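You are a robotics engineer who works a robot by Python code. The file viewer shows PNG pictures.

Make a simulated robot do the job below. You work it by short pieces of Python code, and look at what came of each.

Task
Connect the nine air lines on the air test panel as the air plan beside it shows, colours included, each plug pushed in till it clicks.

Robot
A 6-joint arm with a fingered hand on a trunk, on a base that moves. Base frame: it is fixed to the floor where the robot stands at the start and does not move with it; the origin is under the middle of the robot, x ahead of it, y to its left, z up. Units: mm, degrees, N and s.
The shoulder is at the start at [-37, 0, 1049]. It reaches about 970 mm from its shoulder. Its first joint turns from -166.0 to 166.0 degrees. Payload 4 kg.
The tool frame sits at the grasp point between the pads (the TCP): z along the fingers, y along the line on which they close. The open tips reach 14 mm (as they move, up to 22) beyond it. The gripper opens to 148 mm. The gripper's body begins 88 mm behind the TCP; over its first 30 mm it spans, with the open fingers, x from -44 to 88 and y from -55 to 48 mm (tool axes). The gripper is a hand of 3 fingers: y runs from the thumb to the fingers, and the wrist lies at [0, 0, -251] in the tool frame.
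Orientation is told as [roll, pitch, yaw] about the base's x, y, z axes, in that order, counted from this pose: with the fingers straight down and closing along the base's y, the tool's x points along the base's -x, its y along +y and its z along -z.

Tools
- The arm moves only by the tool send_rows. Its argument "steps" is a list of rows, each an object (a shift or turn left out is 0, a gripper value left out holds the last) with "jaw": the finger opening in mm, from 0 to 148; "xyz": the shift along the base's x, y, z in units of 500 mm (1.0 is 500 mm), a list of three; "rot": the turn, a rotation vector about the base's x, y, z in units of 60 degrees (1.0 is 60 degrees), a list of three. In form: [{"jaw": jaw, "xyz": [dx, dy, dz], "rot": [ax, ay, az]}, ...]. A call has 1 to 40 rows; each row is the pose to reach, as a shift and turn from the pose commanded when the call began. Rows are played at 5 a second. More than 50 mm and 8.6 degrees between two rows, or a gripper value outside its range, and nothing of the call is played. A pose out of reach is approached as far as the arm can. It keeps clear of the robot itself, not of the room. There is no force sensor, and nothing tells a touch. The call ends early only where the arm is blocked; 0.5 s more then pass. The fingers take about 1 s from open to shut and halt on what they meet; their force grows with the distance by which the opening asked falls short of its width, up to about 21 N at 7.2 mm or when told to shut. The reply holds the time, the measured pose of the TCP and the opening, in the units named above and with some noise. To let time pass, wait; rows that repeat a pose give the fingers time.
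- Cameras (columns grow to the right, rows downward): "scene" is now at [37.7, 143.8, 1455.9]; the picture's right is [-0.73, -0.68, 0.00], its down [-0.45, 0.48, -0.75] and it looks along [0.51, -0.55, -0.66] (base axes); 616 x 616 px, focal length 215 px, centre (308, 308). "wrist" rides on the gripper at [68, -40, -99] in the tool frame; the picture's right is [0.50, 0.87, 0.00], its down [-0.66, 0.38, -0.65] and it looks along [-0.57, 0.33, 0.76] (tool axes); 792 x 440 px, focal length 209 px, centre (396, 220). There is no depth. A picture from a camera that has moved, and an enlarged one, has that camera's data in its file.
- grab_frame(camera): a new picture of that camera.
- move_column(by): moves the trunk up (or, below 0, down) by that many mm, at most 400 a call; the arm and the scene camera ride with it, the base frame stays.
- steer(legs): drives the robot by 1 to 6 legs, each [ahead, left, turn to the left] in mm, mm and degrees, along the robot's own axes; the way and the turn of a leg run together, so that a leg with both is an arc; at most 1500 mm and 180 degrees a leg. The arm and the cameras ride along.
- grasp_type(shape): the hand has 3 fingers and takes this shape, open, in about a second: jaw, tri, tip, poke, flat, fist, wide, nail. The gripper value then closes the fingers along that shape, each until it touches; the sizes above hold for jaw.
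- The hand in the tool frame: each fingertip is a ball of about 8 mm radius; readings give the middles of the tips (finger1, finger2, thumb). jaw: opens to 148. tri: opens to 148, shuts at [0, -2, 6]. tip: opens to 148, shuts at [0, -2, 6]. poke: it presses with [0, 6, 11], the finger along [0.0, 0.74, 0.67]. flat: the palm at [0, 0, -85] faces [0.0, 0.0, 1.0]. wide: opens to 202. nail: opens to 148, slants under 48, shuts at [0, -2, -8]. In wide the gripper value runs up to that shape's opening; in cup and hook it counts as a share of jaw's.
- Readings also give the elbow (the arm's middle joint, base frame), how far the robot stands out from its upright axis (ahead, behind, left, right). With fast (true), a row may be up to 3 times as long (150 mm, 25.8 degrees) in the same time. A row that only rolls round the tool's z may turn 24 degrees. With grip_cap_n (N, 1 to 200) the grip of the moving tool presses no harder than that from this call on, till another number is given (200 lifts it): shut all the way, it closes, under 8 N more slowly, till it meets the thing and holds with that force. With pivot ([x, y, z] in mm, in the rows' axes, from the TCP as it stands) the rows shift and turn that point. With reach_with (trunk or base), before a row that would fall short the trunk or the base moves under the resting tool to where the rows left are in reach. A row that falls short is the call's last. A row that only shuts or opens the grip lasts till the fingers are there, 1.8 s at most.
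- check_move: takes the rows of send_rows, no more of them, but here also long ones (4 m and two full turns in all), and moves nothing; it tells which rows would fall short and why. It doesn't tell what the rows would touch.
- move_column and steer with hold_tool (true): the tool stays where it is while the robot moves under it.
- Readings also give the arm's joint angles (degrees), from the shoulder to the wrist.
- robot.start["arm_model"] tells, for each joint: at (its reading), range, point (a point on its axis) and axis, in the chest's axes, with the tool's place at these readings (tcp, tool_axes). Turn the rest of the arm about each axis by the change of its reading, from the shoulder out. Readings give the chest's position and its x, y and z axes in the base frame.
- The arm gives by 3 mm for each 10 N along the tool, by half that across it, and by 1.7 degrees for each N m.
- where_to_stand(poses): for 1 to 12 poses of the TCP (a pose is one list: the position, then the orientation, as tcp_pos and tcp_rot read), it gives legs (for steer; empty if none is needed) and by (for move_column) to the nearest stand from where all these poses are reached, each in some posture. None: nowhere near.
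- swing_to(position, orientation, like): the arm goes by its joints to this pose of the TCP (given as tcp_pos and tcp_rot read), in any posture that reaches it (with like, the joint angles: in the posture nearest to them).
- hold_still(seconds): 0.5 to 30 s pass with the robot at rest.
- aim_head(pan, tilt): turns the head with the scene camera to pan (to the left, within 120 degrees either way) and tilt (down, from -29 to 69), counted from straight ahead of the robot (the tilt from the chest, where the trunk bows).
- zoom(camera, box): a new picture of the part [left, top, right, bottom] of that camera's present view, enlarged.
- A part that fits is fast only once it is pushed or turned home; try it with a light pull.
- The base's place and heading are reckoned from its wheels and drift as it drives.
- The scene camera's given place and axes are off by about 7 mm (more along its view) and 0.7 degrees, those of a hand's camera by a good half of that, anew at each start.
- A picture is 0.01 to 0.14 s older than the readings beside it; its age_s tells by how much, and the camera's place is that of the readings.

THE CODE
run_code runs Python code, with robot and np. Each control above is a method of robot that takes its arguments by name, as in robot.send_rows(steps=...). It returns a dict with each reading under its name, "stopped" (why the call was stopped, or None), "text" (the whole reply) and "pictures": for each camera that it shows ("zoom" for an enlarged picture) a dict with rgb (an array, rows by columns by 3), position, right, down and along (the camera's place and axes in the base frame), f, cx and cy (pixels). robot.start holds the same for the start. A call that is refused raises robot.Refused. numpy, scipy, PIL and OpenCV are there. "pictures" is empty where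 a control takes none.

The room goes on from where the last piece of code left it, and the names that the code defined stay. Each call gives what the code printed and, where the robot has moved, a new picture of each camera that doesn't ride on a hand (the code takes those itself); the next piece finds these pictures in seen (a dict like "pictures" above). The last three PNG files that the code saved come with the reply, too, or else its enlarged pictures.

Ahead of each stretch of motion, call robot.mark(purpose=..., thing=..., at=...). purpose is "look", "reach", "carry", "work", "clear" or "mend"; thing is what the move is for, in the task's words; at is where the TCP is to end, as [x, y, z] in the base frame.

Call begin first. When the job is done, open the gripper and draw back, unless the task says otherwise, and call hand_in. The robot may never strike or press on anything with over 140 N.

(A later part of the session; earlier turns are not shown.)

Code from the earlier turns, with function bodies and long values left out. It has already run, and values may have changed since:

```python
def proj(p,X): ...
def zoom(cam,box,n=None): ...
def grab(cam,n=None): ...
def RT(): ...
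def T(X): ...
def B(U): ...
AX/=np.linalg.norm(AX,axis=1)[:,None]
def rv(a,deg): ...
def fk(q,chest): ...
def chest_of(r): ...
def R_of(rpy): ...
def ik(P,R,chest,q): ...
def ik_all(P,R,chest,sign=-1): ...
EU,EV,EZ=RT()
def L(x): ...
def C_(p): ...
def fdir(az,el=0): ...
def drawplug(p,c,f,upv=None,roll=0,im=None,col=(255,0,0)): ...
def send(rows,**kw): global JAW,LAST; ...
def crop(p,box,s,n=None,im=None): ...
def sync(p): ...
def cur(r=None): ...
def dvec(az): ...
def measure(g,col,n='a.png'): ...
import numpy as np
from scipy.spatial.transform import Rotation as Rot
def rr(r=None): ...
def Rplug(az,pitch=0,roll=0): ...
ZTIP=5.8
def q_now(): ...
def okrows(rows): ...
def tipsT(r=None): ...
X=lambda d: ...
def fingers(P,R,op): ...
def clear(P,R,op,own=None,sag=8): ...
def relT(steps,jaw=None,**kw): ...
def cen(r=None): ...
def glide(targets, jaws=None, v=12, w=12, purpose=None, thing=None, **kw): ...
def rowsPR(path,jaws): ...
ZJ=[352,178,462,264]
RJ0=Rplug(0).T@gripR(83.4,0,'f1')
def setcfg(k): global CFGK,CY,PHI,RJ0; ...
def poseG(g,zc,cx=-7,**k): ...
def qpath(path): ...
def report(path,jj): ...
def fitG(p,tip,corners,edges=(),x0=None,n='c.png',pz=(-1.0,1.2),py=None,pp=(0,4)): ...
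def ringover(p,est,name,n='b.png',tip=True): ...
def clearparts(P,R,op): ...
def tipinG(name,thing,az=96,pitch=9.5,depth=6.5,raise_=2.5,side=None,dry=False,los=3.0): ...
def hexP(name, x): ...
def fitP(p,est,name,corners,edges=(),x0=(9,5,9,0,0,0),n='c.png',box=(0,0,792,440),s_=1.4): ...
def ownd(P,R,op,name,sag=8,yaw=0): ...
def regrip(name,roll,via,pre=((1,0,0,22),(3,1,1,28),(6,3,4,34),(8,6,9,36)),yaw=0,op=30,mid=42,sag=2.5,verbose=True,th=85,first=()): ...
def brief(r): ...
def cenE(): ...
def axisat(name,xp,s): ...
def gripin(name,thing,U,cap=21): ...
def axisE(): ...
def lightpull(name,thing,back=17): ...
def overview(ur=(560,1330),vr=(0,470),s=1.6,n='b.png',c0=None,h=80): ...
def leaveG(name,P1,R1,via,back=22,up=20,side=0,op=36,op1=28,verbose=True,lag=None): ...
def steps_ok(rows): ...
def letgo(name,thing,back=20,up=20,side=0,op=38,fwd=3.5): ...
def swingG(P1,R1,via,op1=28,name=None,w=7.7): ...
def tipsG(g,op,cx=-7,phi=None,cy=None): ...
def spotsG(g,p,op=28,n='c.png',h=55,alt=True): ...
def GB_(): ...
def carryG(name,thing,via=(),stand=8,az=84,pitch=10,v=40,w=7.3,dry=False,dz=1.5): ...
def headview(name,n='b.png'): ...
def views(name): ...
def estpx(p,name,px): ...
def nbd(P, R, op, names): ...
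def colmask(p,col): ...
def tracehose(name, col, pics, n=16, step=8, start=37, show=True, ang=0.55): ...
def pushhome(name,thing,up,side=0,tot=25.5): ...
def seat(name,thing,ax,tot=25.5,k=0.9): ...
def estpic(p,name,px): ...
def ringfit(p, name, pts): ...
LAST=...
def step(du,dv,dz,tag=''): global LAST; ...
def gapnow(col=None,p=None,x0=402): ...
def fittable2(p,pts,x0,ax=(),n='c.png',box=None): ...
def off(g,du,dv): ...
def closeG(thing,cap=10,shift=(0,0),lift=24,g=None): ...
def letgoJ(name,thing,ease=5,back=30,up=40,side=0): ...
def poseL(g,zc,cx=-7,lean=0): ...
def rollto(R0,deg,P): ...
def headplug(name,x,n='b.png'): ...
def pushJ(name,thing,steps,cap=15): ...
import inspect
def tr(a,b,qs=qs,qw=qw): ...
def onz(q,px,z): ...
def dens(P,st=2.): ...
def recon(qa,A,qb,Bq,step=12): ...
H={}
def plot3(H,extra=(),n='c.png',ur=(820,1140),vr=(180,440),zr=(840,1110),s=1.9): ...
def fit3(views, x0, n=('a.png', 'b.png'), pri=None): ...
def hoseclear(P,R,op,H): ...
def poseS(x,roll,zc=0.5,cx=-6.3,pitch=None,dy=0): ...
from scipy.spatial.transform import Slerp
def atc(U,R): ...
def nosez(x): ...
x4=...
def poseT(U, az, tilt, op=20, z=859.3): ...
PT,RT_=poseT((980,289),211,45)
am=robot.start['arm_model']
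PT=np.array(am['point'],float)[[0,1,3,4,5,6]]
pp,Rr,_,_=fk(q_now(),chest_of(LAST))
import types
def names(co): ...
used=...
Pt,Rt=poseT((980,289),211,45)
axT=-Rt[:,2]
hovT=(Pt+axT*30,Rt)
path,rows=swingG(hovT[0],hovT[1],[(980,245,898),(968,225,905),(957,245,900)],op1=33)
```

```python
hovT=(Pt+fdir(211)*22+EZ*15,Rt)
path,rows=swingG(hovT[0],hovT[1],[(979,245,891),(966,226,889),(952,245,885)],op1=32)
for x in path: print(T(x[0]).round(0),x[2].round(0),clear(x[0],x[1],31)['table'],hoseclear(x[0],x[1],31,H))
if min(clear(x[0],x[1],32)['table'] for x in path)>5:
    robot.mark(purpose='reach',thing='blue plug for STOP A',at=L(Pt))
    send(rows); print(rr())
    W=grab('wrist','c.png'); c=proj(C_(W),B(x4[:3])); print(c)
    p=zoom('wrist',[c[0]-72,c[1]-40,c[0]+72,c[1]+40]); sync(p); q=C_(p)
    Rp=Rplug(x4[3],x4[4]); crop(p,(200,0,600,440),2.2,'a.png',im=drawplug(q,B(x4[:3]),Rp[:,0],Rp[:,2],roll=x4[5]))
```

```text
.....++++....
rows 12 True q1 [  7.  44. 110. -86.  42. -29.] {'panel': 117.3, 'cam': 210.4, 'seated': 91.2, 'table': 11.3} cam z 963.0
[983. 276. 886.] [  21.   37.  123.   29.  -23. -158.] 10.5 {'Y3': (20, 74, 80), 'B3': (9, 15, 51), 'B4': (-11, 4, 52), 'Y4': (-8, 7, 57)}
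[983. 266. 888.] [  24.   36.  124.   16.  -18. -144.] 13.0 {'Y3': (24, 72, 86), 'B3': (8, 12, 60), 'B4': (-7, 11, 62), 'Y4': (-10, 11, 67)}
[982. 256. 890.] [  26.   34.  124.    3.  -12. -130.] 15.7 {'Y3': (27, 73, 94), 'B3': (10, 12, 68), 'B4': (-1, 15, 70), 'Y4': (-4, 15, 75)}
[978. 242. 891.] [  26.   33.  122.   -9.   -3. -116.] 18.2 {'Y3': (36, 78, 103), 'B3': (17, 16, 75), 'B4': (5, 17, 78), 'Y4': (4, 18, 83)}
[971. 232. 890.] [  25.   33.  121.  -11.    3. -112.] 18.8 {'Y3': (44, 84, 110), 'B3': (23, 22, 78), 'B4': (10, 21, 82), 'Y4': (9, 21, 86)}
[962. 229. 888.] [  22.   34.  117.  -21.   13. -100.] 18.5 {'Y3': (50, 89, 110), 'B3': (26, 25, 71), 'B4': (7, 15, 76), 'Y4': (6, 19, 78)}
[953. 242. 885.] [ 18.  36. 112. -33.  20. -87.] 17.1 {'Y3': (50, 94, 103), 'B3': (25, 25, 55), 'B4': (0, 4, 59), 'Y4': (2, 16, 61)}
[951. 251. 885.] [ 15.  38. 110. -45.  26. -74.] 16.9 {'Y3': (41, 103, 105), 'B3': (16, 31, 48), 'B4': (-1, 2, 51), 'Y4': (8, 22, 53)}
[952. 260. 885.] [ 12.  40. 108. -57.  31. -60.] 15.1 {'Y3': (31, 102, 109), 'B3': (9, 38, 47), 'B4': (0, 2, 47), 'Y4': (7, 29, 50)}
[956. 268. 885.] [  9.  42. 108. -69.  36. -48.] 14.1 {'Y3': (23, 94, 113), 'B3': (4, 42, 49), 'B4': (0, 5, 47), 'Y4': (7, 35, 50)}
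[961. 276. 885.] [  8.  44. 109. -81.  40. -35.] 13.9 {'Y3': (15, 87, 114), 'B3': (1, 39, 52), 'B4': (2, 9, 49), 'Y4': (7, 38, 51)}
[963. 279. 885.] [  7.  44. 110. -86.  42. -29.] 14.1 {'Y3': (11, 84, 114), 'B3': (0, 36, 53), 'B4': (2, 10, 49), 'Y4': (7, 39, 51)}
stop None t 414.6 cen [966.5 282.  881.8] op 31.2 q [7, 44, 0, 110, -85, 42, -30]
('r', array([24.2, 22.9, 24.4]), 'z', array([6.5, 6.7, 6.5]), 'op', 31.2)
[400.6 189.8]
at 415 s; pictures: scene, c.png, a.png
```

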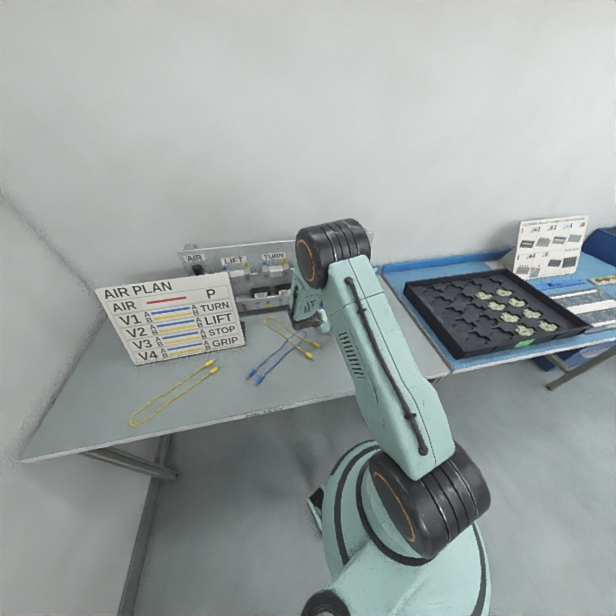

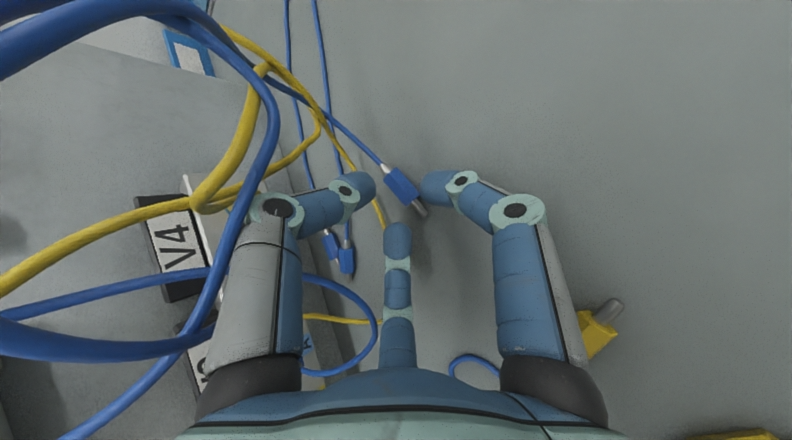

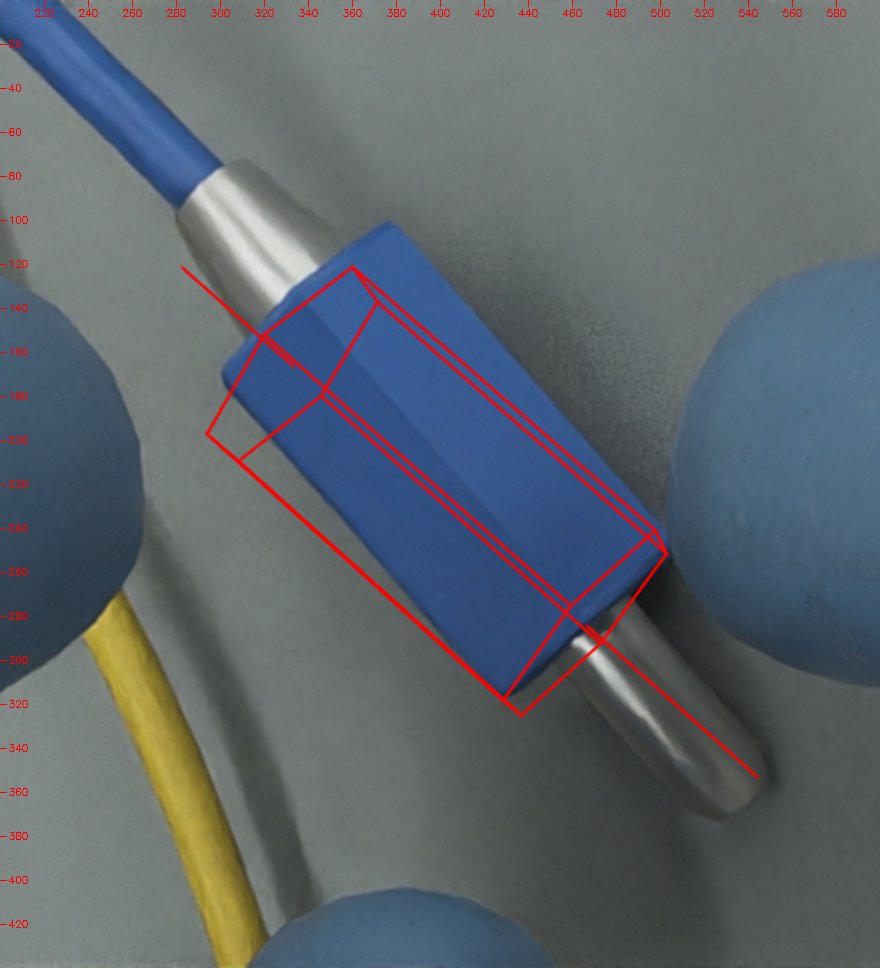

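```python
x5=fit3([(q,[(300,171),(338,137),(378,100),(503,251),(428,318),(466,286)],[((527,353),25),((296,84),-22)])],x4[:5],pri=lambda x:[2*(nosez(x)-854.5)]); print(nosez(x5))
for az in (211,205):
    P,R=poseT(x5[:2]+dvec(x5[3])*0,az,45,z=860); print(ik(P,R,chest_of(LAST),q_now())[0].round(0),fingers(P,R,28)[:,0,:3].round(1).tolist(),clear(P,R,28)['table'])
```

```text
plug [979.3 289.  861.6 199.3 -16.9   0.2] res 0.4
854.4783633035256
[  9.  47. 108. -88.  41. -29.] [[987.9, 272.0, 858.6], [968.3, 304.6, 858.6], [998.1, 300.3, 881.9]] 0.3
[  9.  48. 104. -80.  44. -32.] [[986.0, 271.2, 858.6], [969.9, 305.7, 858.6], [999.1, 298.3, 881.9]] 0.3
at 415 s; pictures: a.png
```

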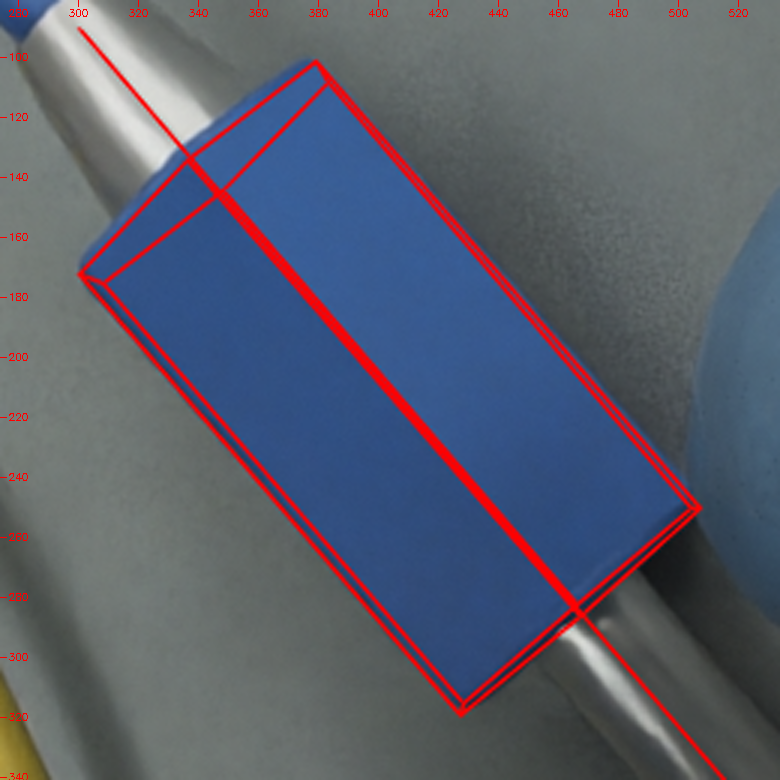

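```python
Pt,Rt=poseT(x5[:2]+dvec(x5[3])*0.5,205,45,z=861.3)
T_=[(Pt+fdir(205)*7+EZ*7,Rt),(Pt,Rt)]
path,jj=glide(T_,[30,28],v=12,w=7,dry=True); report(path,jj)
robot.mark(purpose='reach',thing='blue plug for STOP A',at=L(Pt))
send(rowsPR(path,jj)); print(rr(),tipsT().round(1))
p1=zoom('wrist',ZJ); crop(p1,(150,0,650,440),1.8,'b.png')
send([dict(jaw=12)]*2,grip_cap_n=8); print(rr(),tipsT().round(1))
p2=zoom('wrist',ZJ); crop(p2,(150,0,650,440),1.8,'a.png')
```

```text
4 rows {'panel': 102.0, 'cam': 198.0, 'seated': 79.1, 'table': 1.6} q [  7.  45. 104. -82.  43. -33.] [  9.  48. 108. -79.  44. -32.] end [  9.  48. 104. -80.  44. -33.]
stop None t 415.7 cen [984.6 292.9 868.2] op 28.1 q [9, 48, 0, 104, -79, 44, -33]
('r', array([21.9, 22. , 21.8]), 'z', array([6.1, 6.5, 5.6]), 'op', 28.1) [[986.4 272.8 859.8]
 [970.5 307.6 859.5]
 [999.3 299.  883.1]]
stop None t 417.2 cen [984.5 292.9 867.9] op 13.7 q [9, 48, 0, 104, -79, 44, -33]
('r', array([10.2, 12.4,  6.9]), 'z', array([4.3, 4. , 2.2]), 'op', 13.7) [[987.  283.  866.9]
 [977.2 303.  867. ]
 [987.2 294.  874.7]]
at 417 s; pictures: scene, b.png, a.png
```

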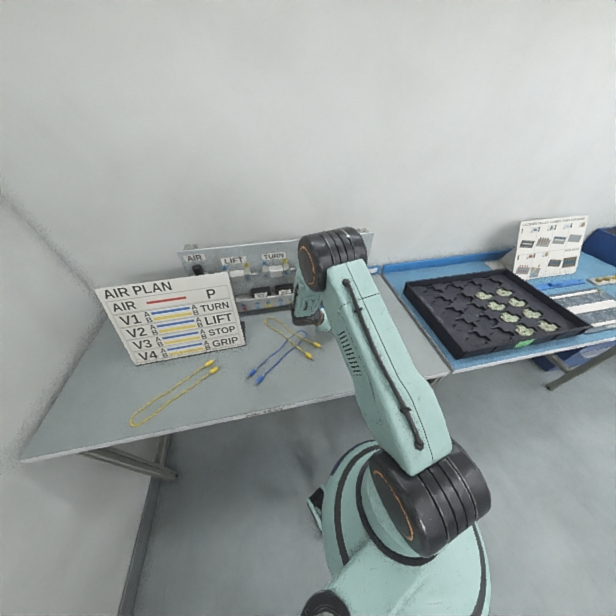

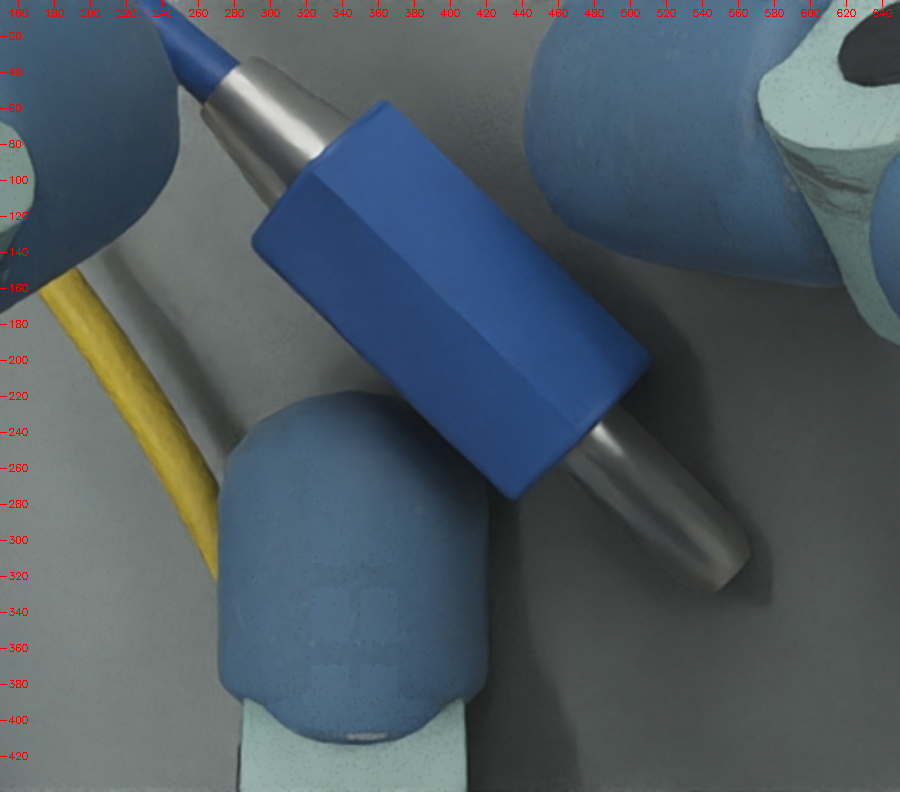

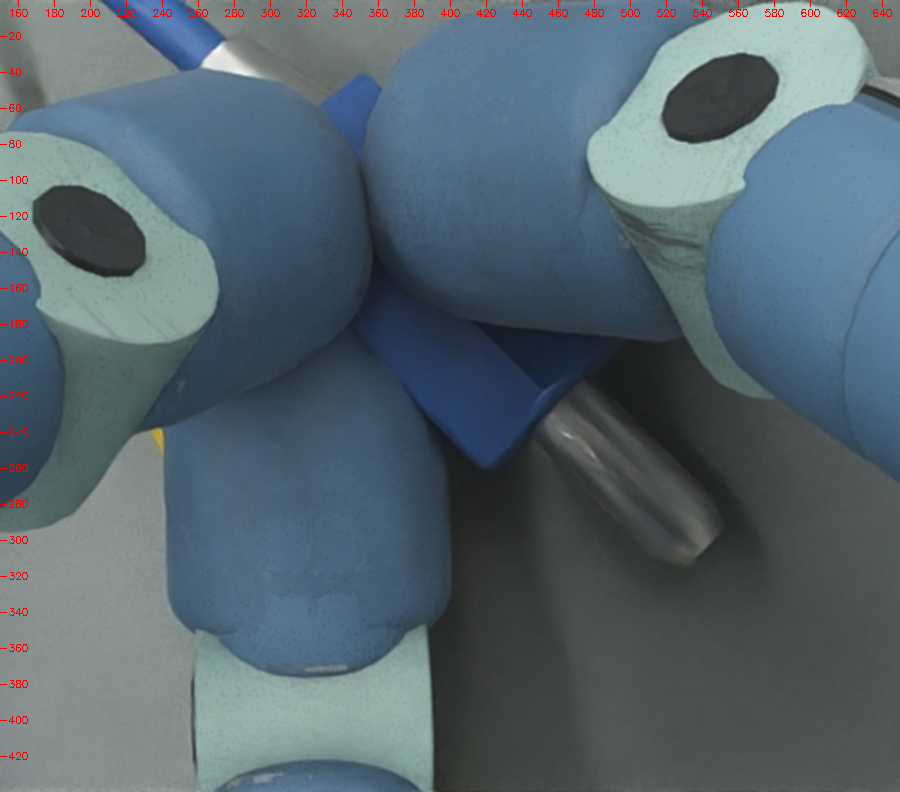

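```python
robot.mark(purpose='carry',thing='blue plug for STOP A',at=L(cur()[0]-EV*125))
relT([(-0.6,-3,-0.5),(-2,-10,-0.8),(-4,-21,-0.8),(-6,-34,-0.8),(-7,-42,-0.8)],12); print(rr(),tipsT().round(1))
p2=zoom('wrist',ZJ); crop(p2,(150,0,650,440),1.8,'a.png'); W=grab('wrist','b.png')
```

```text
stop None t 418.7 cen [976.7 249.5 866.4] op 12.4 q [7, 45, 0, 112, -84, 44, -24]
('r', array([16.3, 14.7, 13.7]), 'z', array([6.4, 6. , 6. ]), 'op', 12.4) [[979.3 234.5 860.4]
 [967.5 259.7 861. ]
 [985.8 254.5 875.3]]
at 419 s; pictures: scene, a.png, b.png
```

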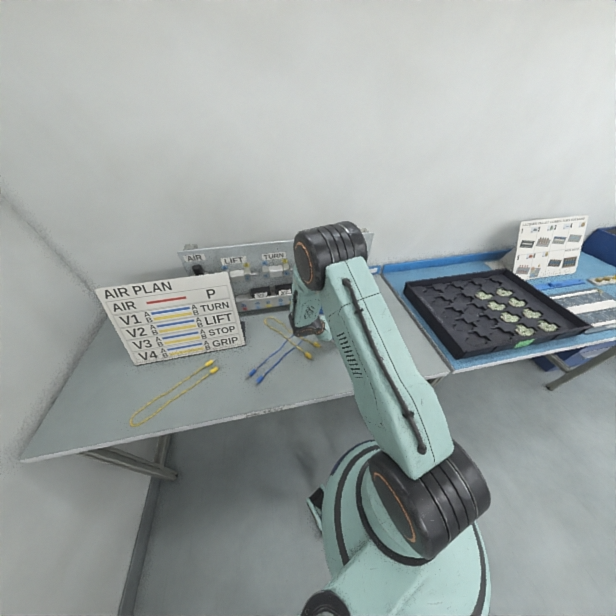

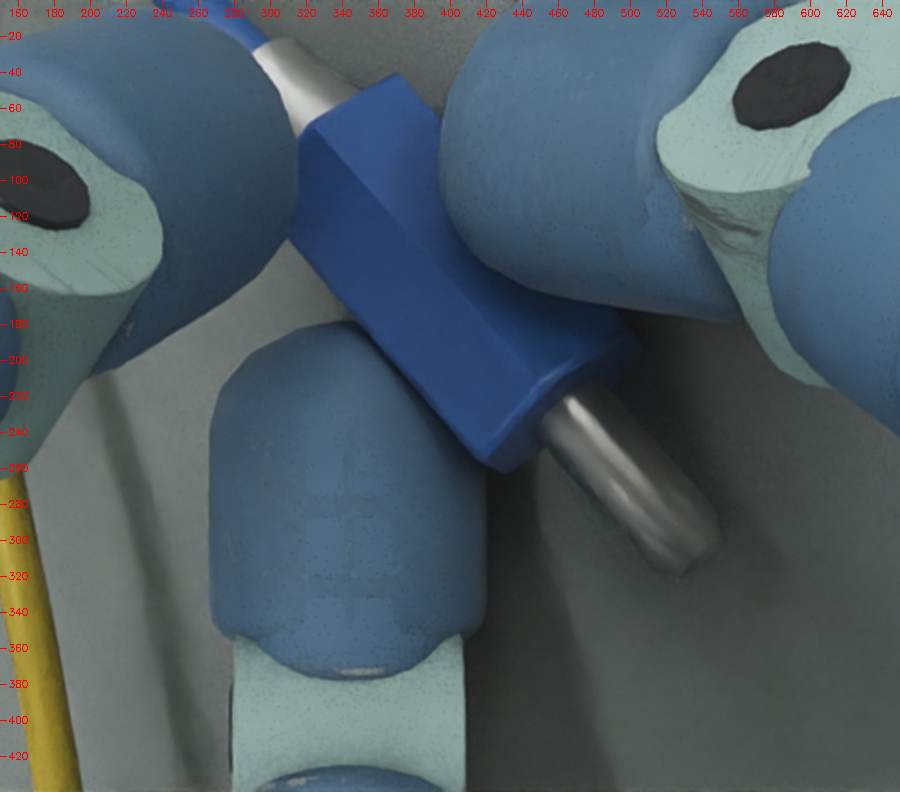

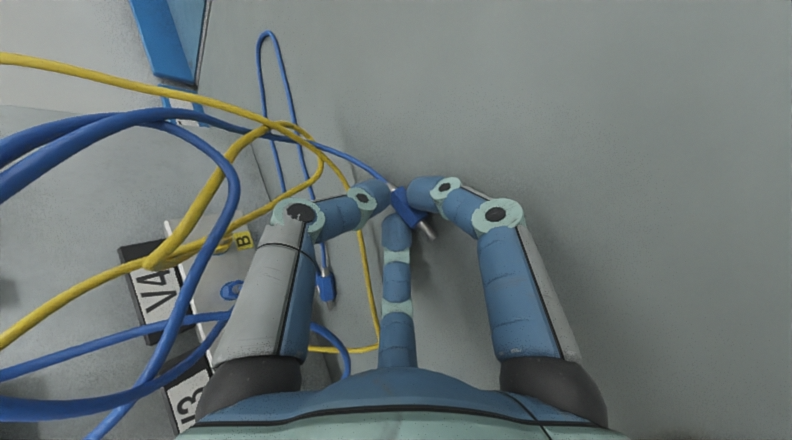

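```python
relT([(0.3,-6,0.3),(1,-22,0.8),(3,-42,1),(5,-62,1),(6,-78,0.6),(6.5,-85,0.3)],12); print(rr(),tipsT().round(1))
p2=zoom('wrist',ZJ); crop(p2,(150,0,650,440),1.8,'a.png'); W=grab('wrist','b.png')
```

```text
stop None t 420.4 cen [982.2 165.1 867.2] op 11.7 q [5, 41, 0, 128, -94, 44, -8]
('r', array([12.4, 15.1, 13.7]), 'z', array([6.4, 5.9, 6. ]), 'op', 11.7) [[983.8 153.9 861.9]
 [972.6 175.6 861.8]
 [991.3 170.2 876.1]]
at 420 s; pictures: scene, a.png, b.png
```

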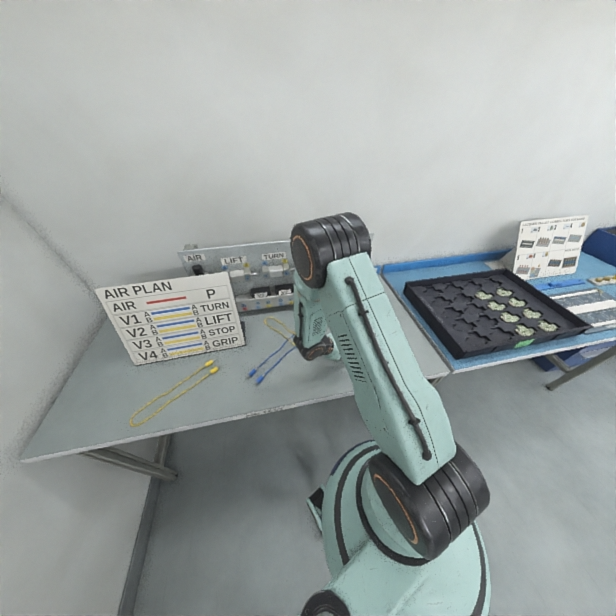

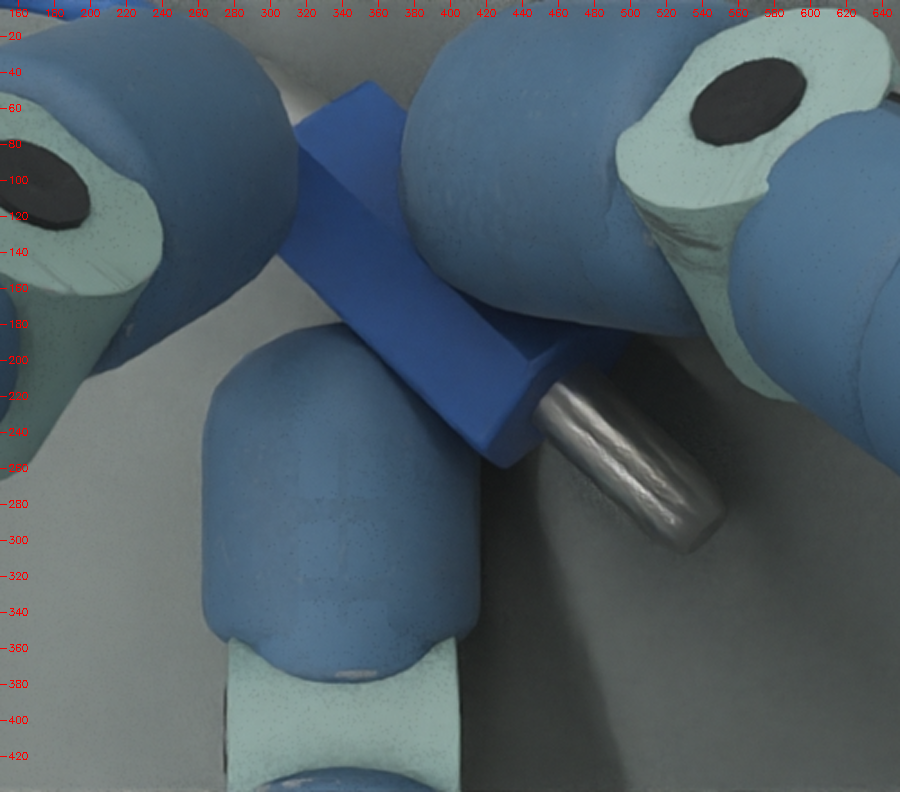

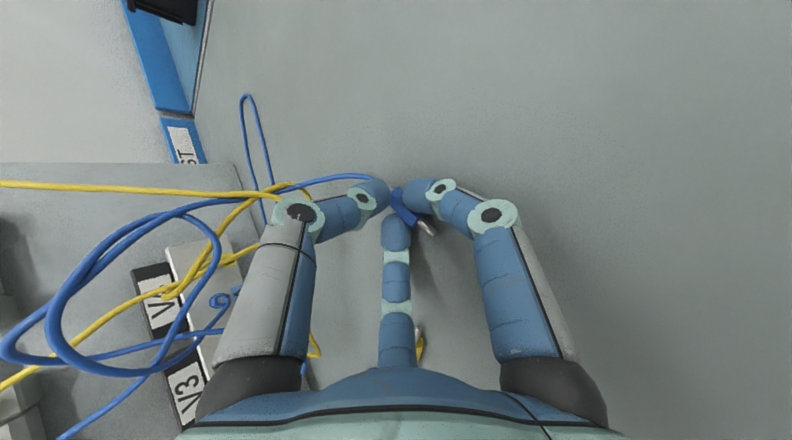

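```python
robot.mark(purpose='clear',thing='blue plug for STOP A',at=L(cur()[0]+EZ*14))
relT([(0,0,0),(0,0,1.5),(0,0,7),(-2,-1,14)],[19,25,30,30]); print(rr(),tipsT().round(1))
p2=zoom('wrist',[300,110,520,250],'a.png'); W=grab('wrist','b.png')
```

```text
stop None t 421.9 cen [980.6 162.7 879.4] op 31.3 q [4, 39, 0, 129, -92, 44, -10]
('r', array([22.9, 23.2, 23.1]), 'z', array([5.8, 5.7, 6.1]), 'op', 31.3) [[981.4 141.8 870.1]
 [965.1 177.7 870.8]
 [996.  170.2 894.9]]
at 422 s; pictures: scene, a.png, b.png
```

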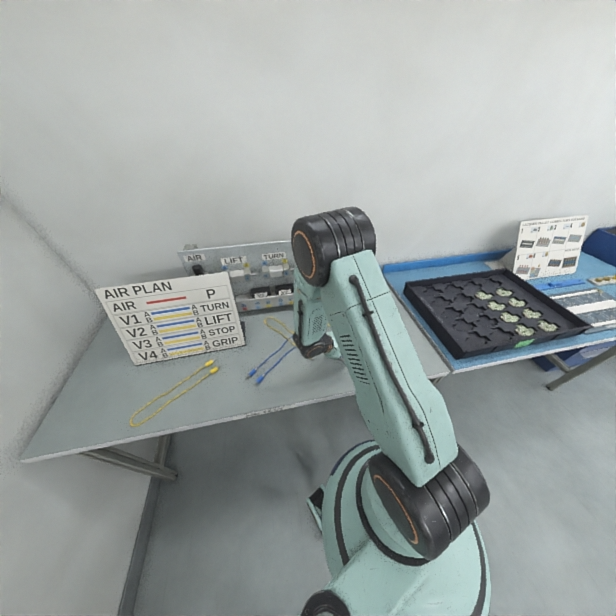

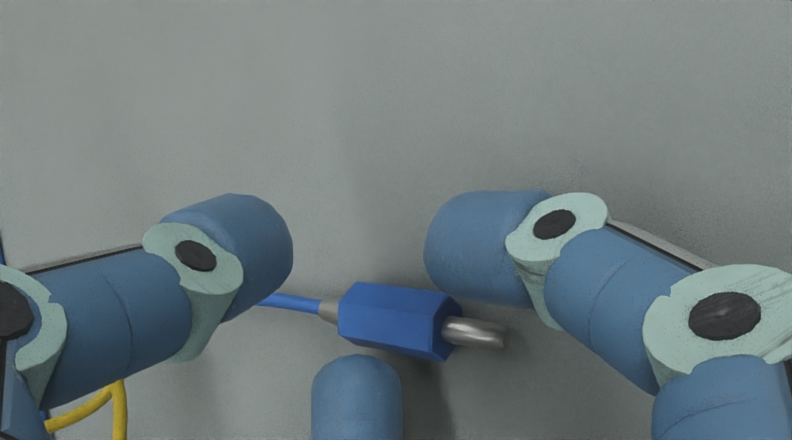

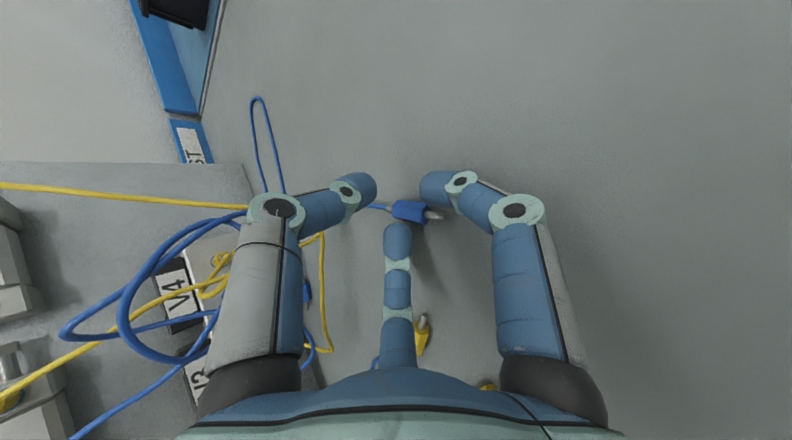

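```python
p=zoom('wrist',[370,185,460,235]); sync(p); q=C_(p)
sc=p['f']/p2['f']; cv=lambda a:((np.array(a,float)-[p2['cx'],p2['cy']])*sc+[p['cx'],p['cy']])
x6=fit3([(q,[cv(a) for a in [(355,282),(338,300),(338,334),(432,352),(447,361),(433,320),(447,294)]],[(cv((498,335)),25),(cv((320,308)),-22)])],[978,168,858,245,0],pri=lambda x:[2*(x[2]-857.3)])
ch=chest_of(LAST)
for k in 'DB':
    setcfg(k)
    for az in (x6[3],):
        P,R=poseG([x6[0],x6[1],az],1); print(k,ik_all(P,R,ch,1).round(0))
setcfg('D')
```

```text
plug [975.9 170.1 857.3 242.8  -3.1   2.9] res 0.6
D [ 28.  36. 115.   6.  24. 171.]
B [ 29.  36. 116.   6.  23.  97.]
at 422 s; pictures: a.png
```

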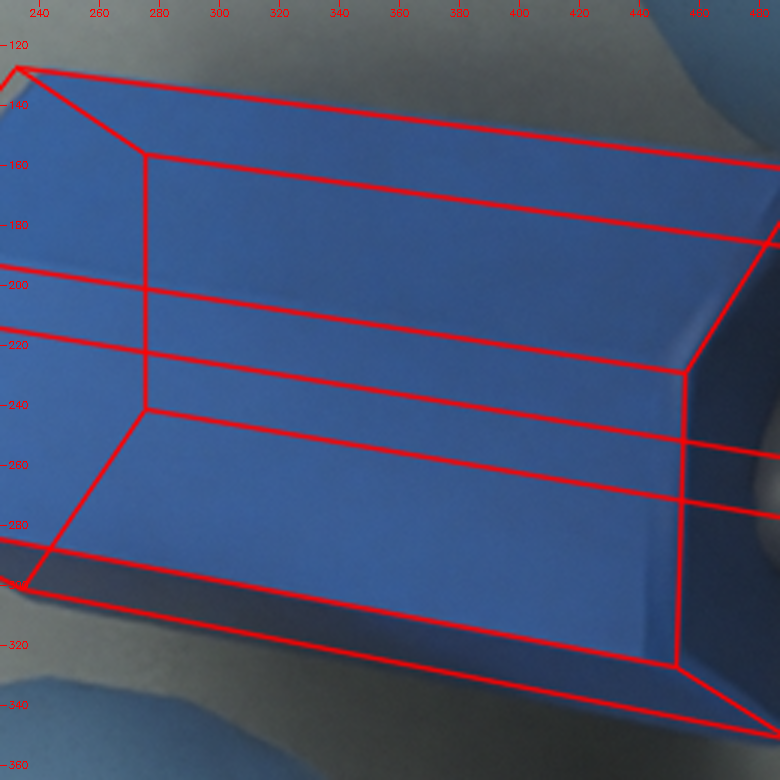

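```python
g=np.array([x6[0],x6[1],x6[3]])
def poseY(g,zc,da,roll,cx=-6.3):
    P,R=poseG(g,zc,cx); c=P+R@np.array([0,0,ZTIP]); R2=rv(fdir(g[2]+da),roll)@rv(EZ,da)@R
    return c-R2@np.array([0,0,ZTIP]),R2
for da,roll in ((-10,3),(-10,4),(-12,3),(-8,5)):
    P,R=poseY(g,1.6,da,roll); qq=ik(P,R,ch,[28,36,115,0,24,-168])[0]; print(da,roll,qq.round(1),fingers(P,R,28)[:,0,2].round(1),fingers(P,R,13)[:,0,2].round(1), ik(P+EZ*30,R,ch,qq)[0].round(1))
```

```text
-10 3 [  26.2   36.8  114.2   -0.7   25.9 -171.3] [860.2 858.4 858.6] [859.9 858.6 858.8] [  26.4   32.9  114.6   -0.6   29.5 -171.6]
-10 4 [  25.8   37.   113.7   -2.6   26.8 -169.1] [860.6 858.2 858.5] [860.1 858.5 858.7] [  25.9   33.1  114.1   -2.3   30.3 -169.6]
-12 3 [  26.3   36.9  114.1   -0.5   26.1 -169.5] [860.2 858.4 858.6] [859.9 858.6 858.8] [  26.4   32.9  114.5   -0.5   29.6 -169.7]
-8 5 [  25.2   37.2  113.3   -4.6   27.4 -168.8] [861.  858.  858.3] [860.4 858.3 858.6] [  25.4   33.3  113.7   -4.1   30.9 -169.5]
at 422 s; pictures: none, as the robot has not moved
```

```python
P1,R1=poseY(g,22,-11,4)
P0,R0=cur(); sl=Slerp([0,1],Rot.from_matrix([R0,R1]))
c0=cen(); c1=T(P1+R1@np.array([0,0,ZTIP]))
T_=[atc(0.5*(c0+c1)+[0,-4,10],sl(0.45).as_matrix()),(P1,R1)]
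path,jj=glide(T_,[30,30],v=20,w=7.6,dry=True); report(path,jj); print(qpath(path).round(0)[:,3:].tolist())
rows=rowsPR(path,jj); print(okrows(rows))
if okrows(rows):
    robot.mark(purpose='reach',thing='blue plug for STOP A',at=L(P1-EZ*20)); send(rows); print(rr())
    g1,p=measure(g,'b'); grab('wrist','b.png')
```

```text
11 rows {'panel': 178.9, 'cam': 207.5, 'seated': 99.0, 'table': 15.3} q [   6.   29.  114.  -94.   17. -169.] [ 26.  37. 131.  -2.  41. -13.] end [  26.   34.  114.   -2.   29. -169.]
[[-93.0, 41.0, -13.0], [-94.0, 36.0, -20.0], [-93.0, 30.0, -30.0], [-88.0, 25.0, -42.0], [-79.0, 20.0, -58.0], [-64.0, 17.0, -81.0], [-43.0, 17.0, -109.0], [-24.0, 19.0, -134.0], [-11.0, 23.0, -153.0], [-4.0, 27.0, -165.0], [-2.0, 29.0, -169.0]]
True
stop None t 424.4 cen [975.7 179.4 880.8] op 31.0 q [26, 34, 0, 114, -3, 29, -168]
('r', array([22.9, 23.2, 23.1]), 'z', array([5.8, 5.7, 6.1]), 'op', 31.0)
plug [975.6 170.2 240.8 857.5] 0.82
at 424 s; pictures: scene, a.png, b.png
```

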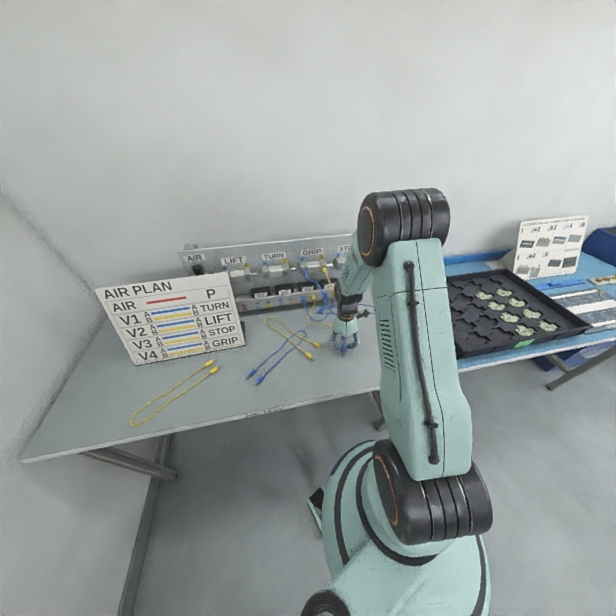

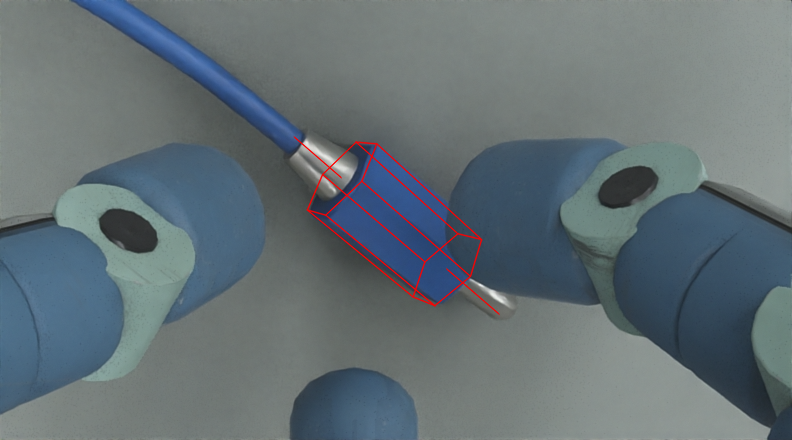

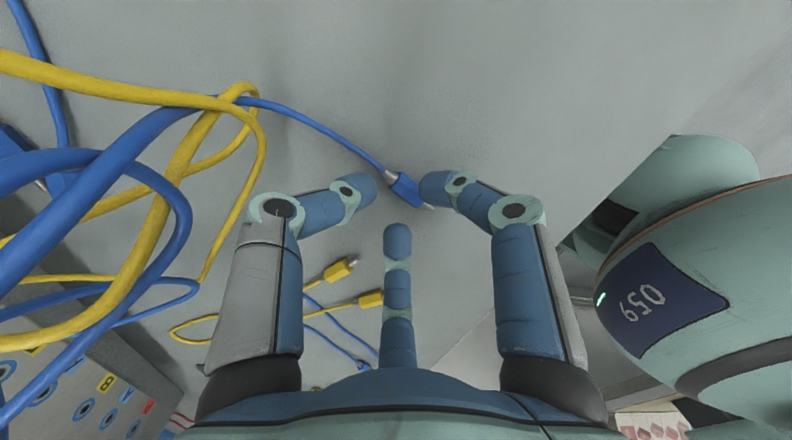

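```python
g=np.array([g1[0],g1[1],242.])
P1,R1=poseY(g,1.3,-10.5,4)
path,jj=glide([(P1,R1)],[28],v=12,w=7,dry=True); report(path,jj)
send(rowsPR(path,jj)); print(rr(),tipsT().round(1))
g2,p=measure(g,'b')
```

```text
4 rows {'panel': 177.8, 'cam': 205.6, 'seated': 99.0, 'table': -0.4} q [  26.   35.  114.   -3.   27. -168.] [  26.   37.  114.   -2.   29. -168.] end [  26.   37.  114.   -2.   27. -168.]
stop None t 425.5 cen [977.1 177.4 860.9] op 27.2 q [26, 37, 0, 114, -3, 27, -167]
('r', array([22.5, 21.2, 22.6]), 'z', array([6.6, 5.3, 6. ]), 'op', 27.2) [[993.4 161.9 860.8]
 [956.6 171.9 859.6]
 [983.4 199.1 859.5]]
plug [973.5 169.2 238.5 857.5] 0.25
at 425 s; pictures: scene, a.png
```

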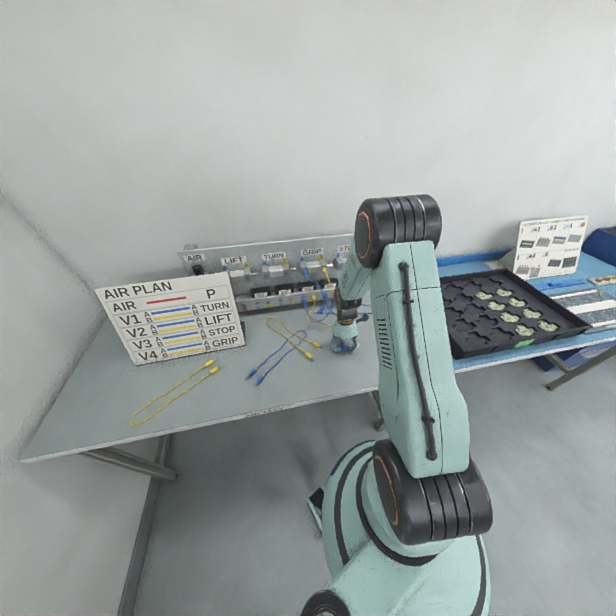

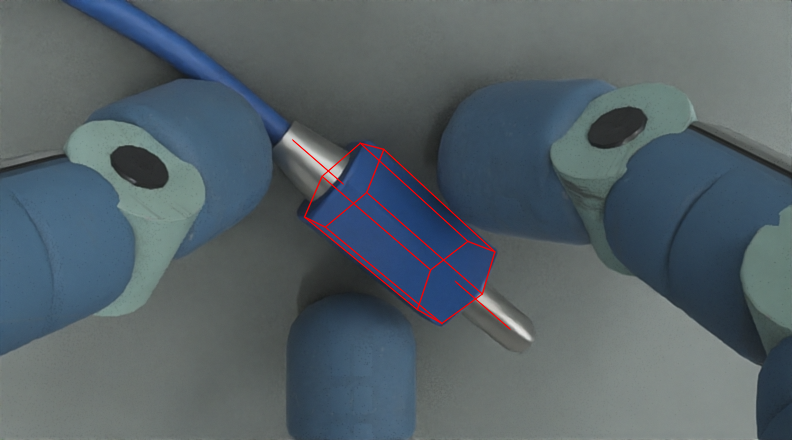

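```python
d=-3.3*EU-1.0*EV-0.6*EZ
send([dict(jaw=27,xyz=X(d))]+[dict(jaw=3,xyz=X(d))]*2,grip_cap_n=10); print(rr(),tipsT()[:,2].round(1))
p1=zoom('wrist',ZJ)
robot.mark(purpose='carry',thing='blue plug for STOP A',at=L(cur()[0]+EZ*24))
relT([(0,0,z) for z in (1,2.3,4.5,9,17,24)],3); print(rr(),tipsT()[:,2].round(1))
p2=zoom('wrist',ZJ); bx=GB_(); crop(p1,bx,3,'b.png'); crop(p2,bx,3,'a.png')
```

```text
stop None t 426.5 cen [974.4 177.6 861.5] op 11.1 q [25, 37, 0, 114, -3, 27, -167]
('r', array([21.6, 12.5, 13.4]), 'z', array([6. , 5.6, 7.3]), 'op', 11.1) [862.  860.4 858.9]
stop None t 428.2 cen [972.2 174.8 884.4] op 10.3 q [26, 34, 0, 114, -2, 30, -168]
('r', array([16.7,  7.9,  8. ]), 'z', array([4.8, 4. , 4.2]), 'op', 10.3) [885.8 885.  884.9]
at 428 s; pictures: scene, b.png, a.png
```

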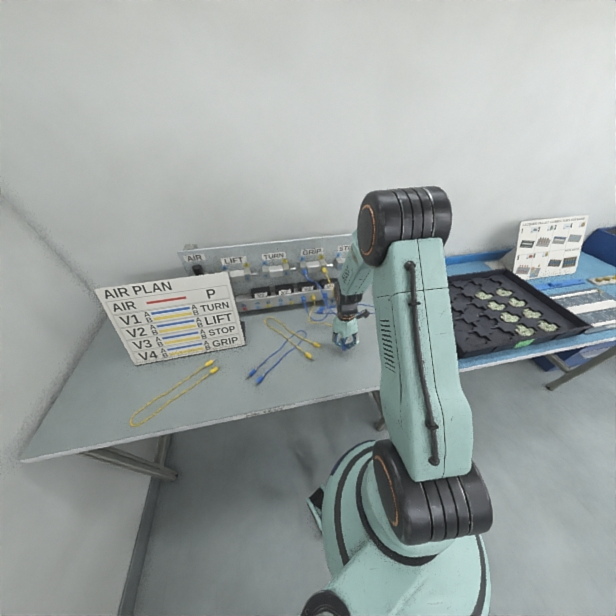

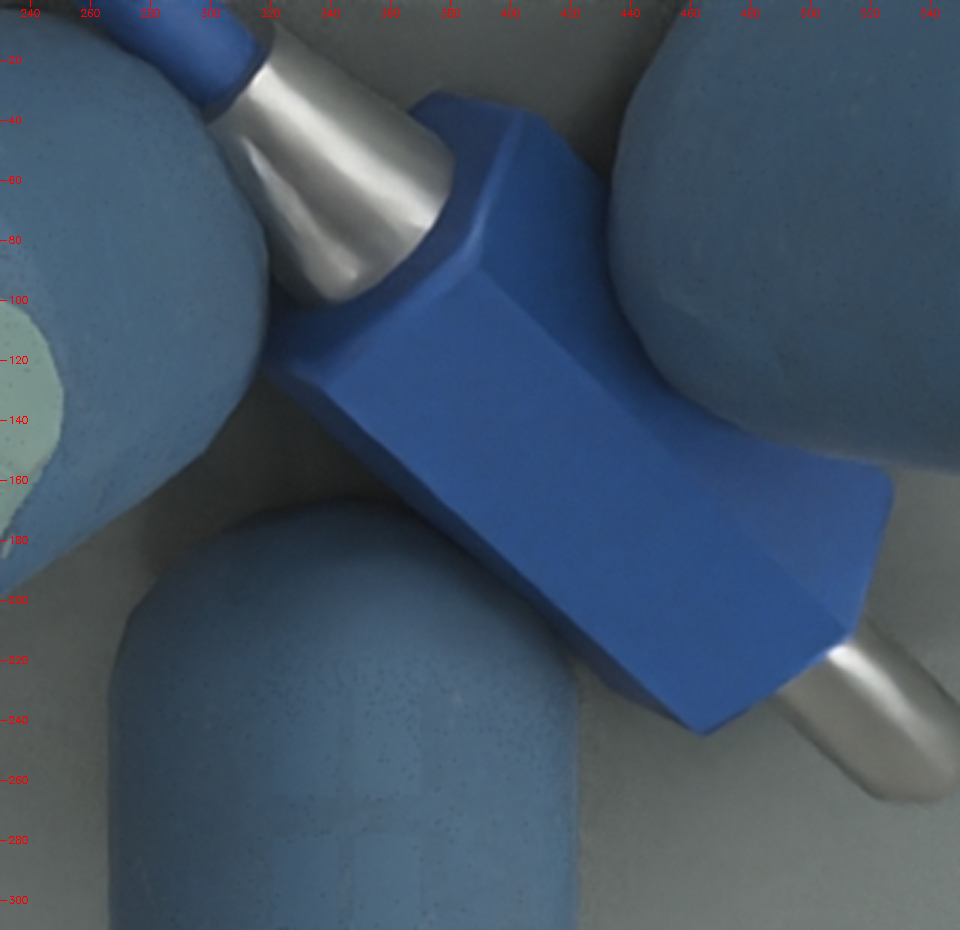

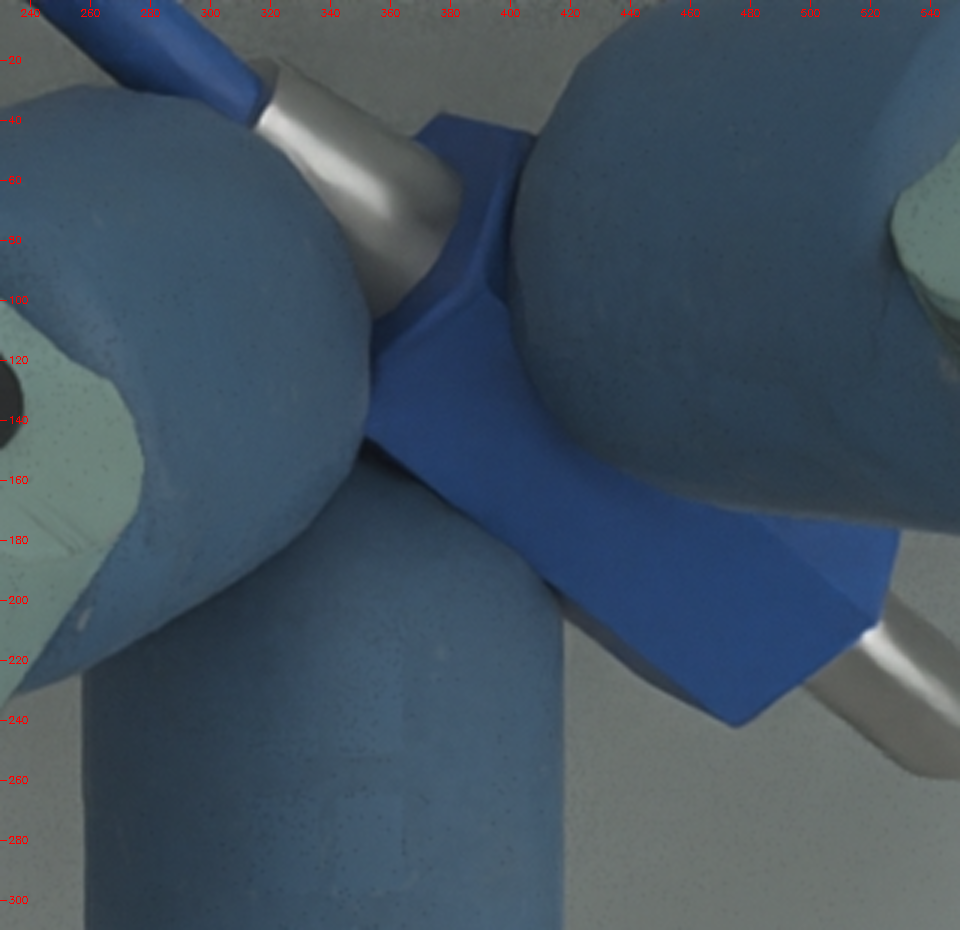

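```python
crop(p2,(280,0,620,320),3,'a.png'); print(LAST['fingertips'])
```

```text
[[14.4, 8.4, 4.8], [-7.5, 2.6, 4.0], [-0.4, -8.0, 4.2]]
at 428 s; pictures: a.png
```

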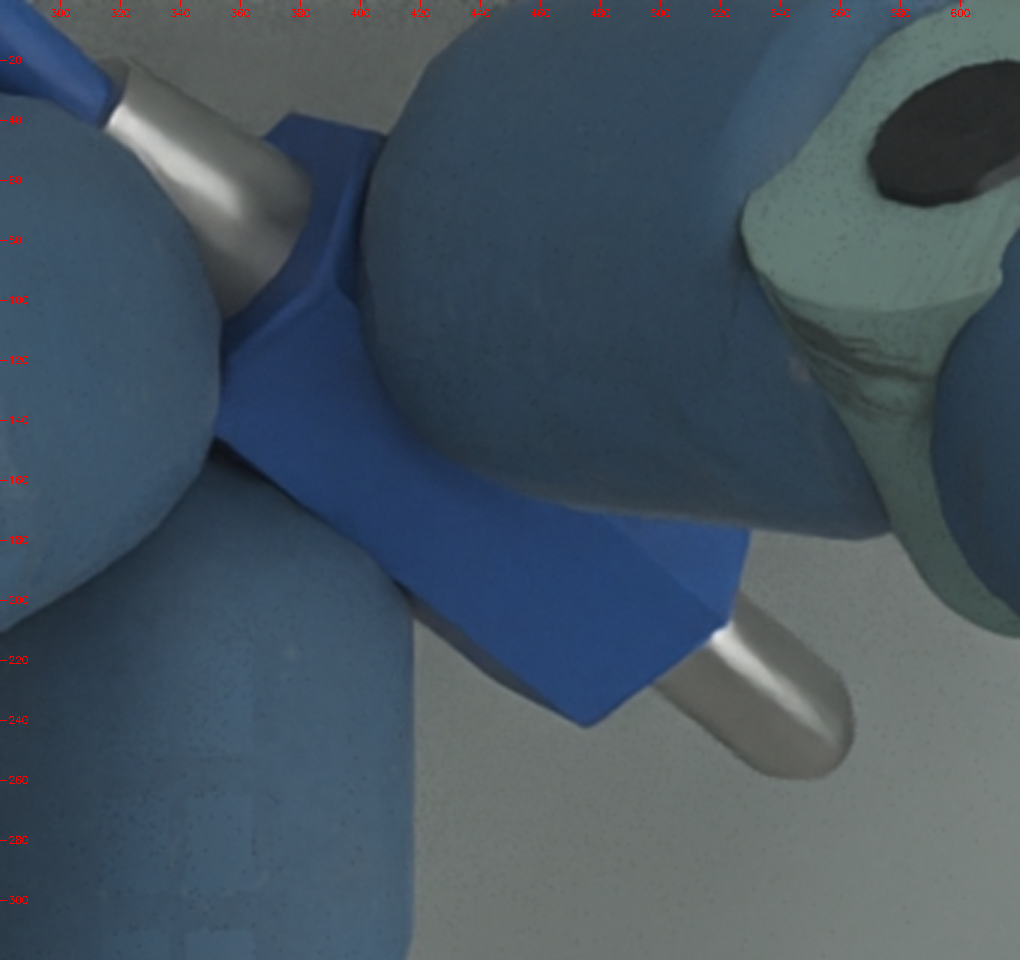

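```python
cs=[(377,37),(405,44),(390,96),(476,242),(522,208)]
x=fitG(p2,(554,248),cs,pz=(-0.5,3),py=(6,3),pp=(0,6)); print(x)
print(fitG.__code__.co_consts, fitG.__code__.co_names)
print([np.round(RJ0@(np.array(t)-[0,0,ZTIP]),1) for t in LAST['fingertips']])
```

```text
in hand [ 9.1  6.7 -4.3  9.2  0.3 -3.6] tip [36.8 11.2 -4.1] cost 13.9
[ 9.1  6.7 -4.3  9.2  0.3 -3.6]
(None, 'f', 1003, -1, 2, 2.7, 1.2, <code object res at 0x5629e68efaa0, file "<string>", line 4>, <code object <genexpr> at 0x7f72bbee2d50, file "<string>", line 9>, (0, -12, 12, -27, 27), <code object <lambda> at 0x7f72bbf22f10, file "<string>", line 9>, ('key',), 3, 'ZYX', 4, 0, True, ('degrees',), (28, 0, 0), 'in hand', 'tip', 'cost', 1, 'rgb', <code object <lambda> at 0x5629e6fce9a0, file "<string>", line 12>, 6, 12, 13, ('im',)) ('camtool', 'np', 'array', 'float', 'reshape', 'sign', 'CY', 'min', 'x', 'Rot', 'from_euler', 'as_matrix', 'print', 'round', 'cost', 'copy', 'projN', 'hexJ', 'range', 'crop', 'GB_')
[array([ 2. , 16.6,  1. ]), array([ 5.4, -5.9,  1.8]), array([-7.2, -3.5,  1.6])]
at 428 s; pictures: c.png
```

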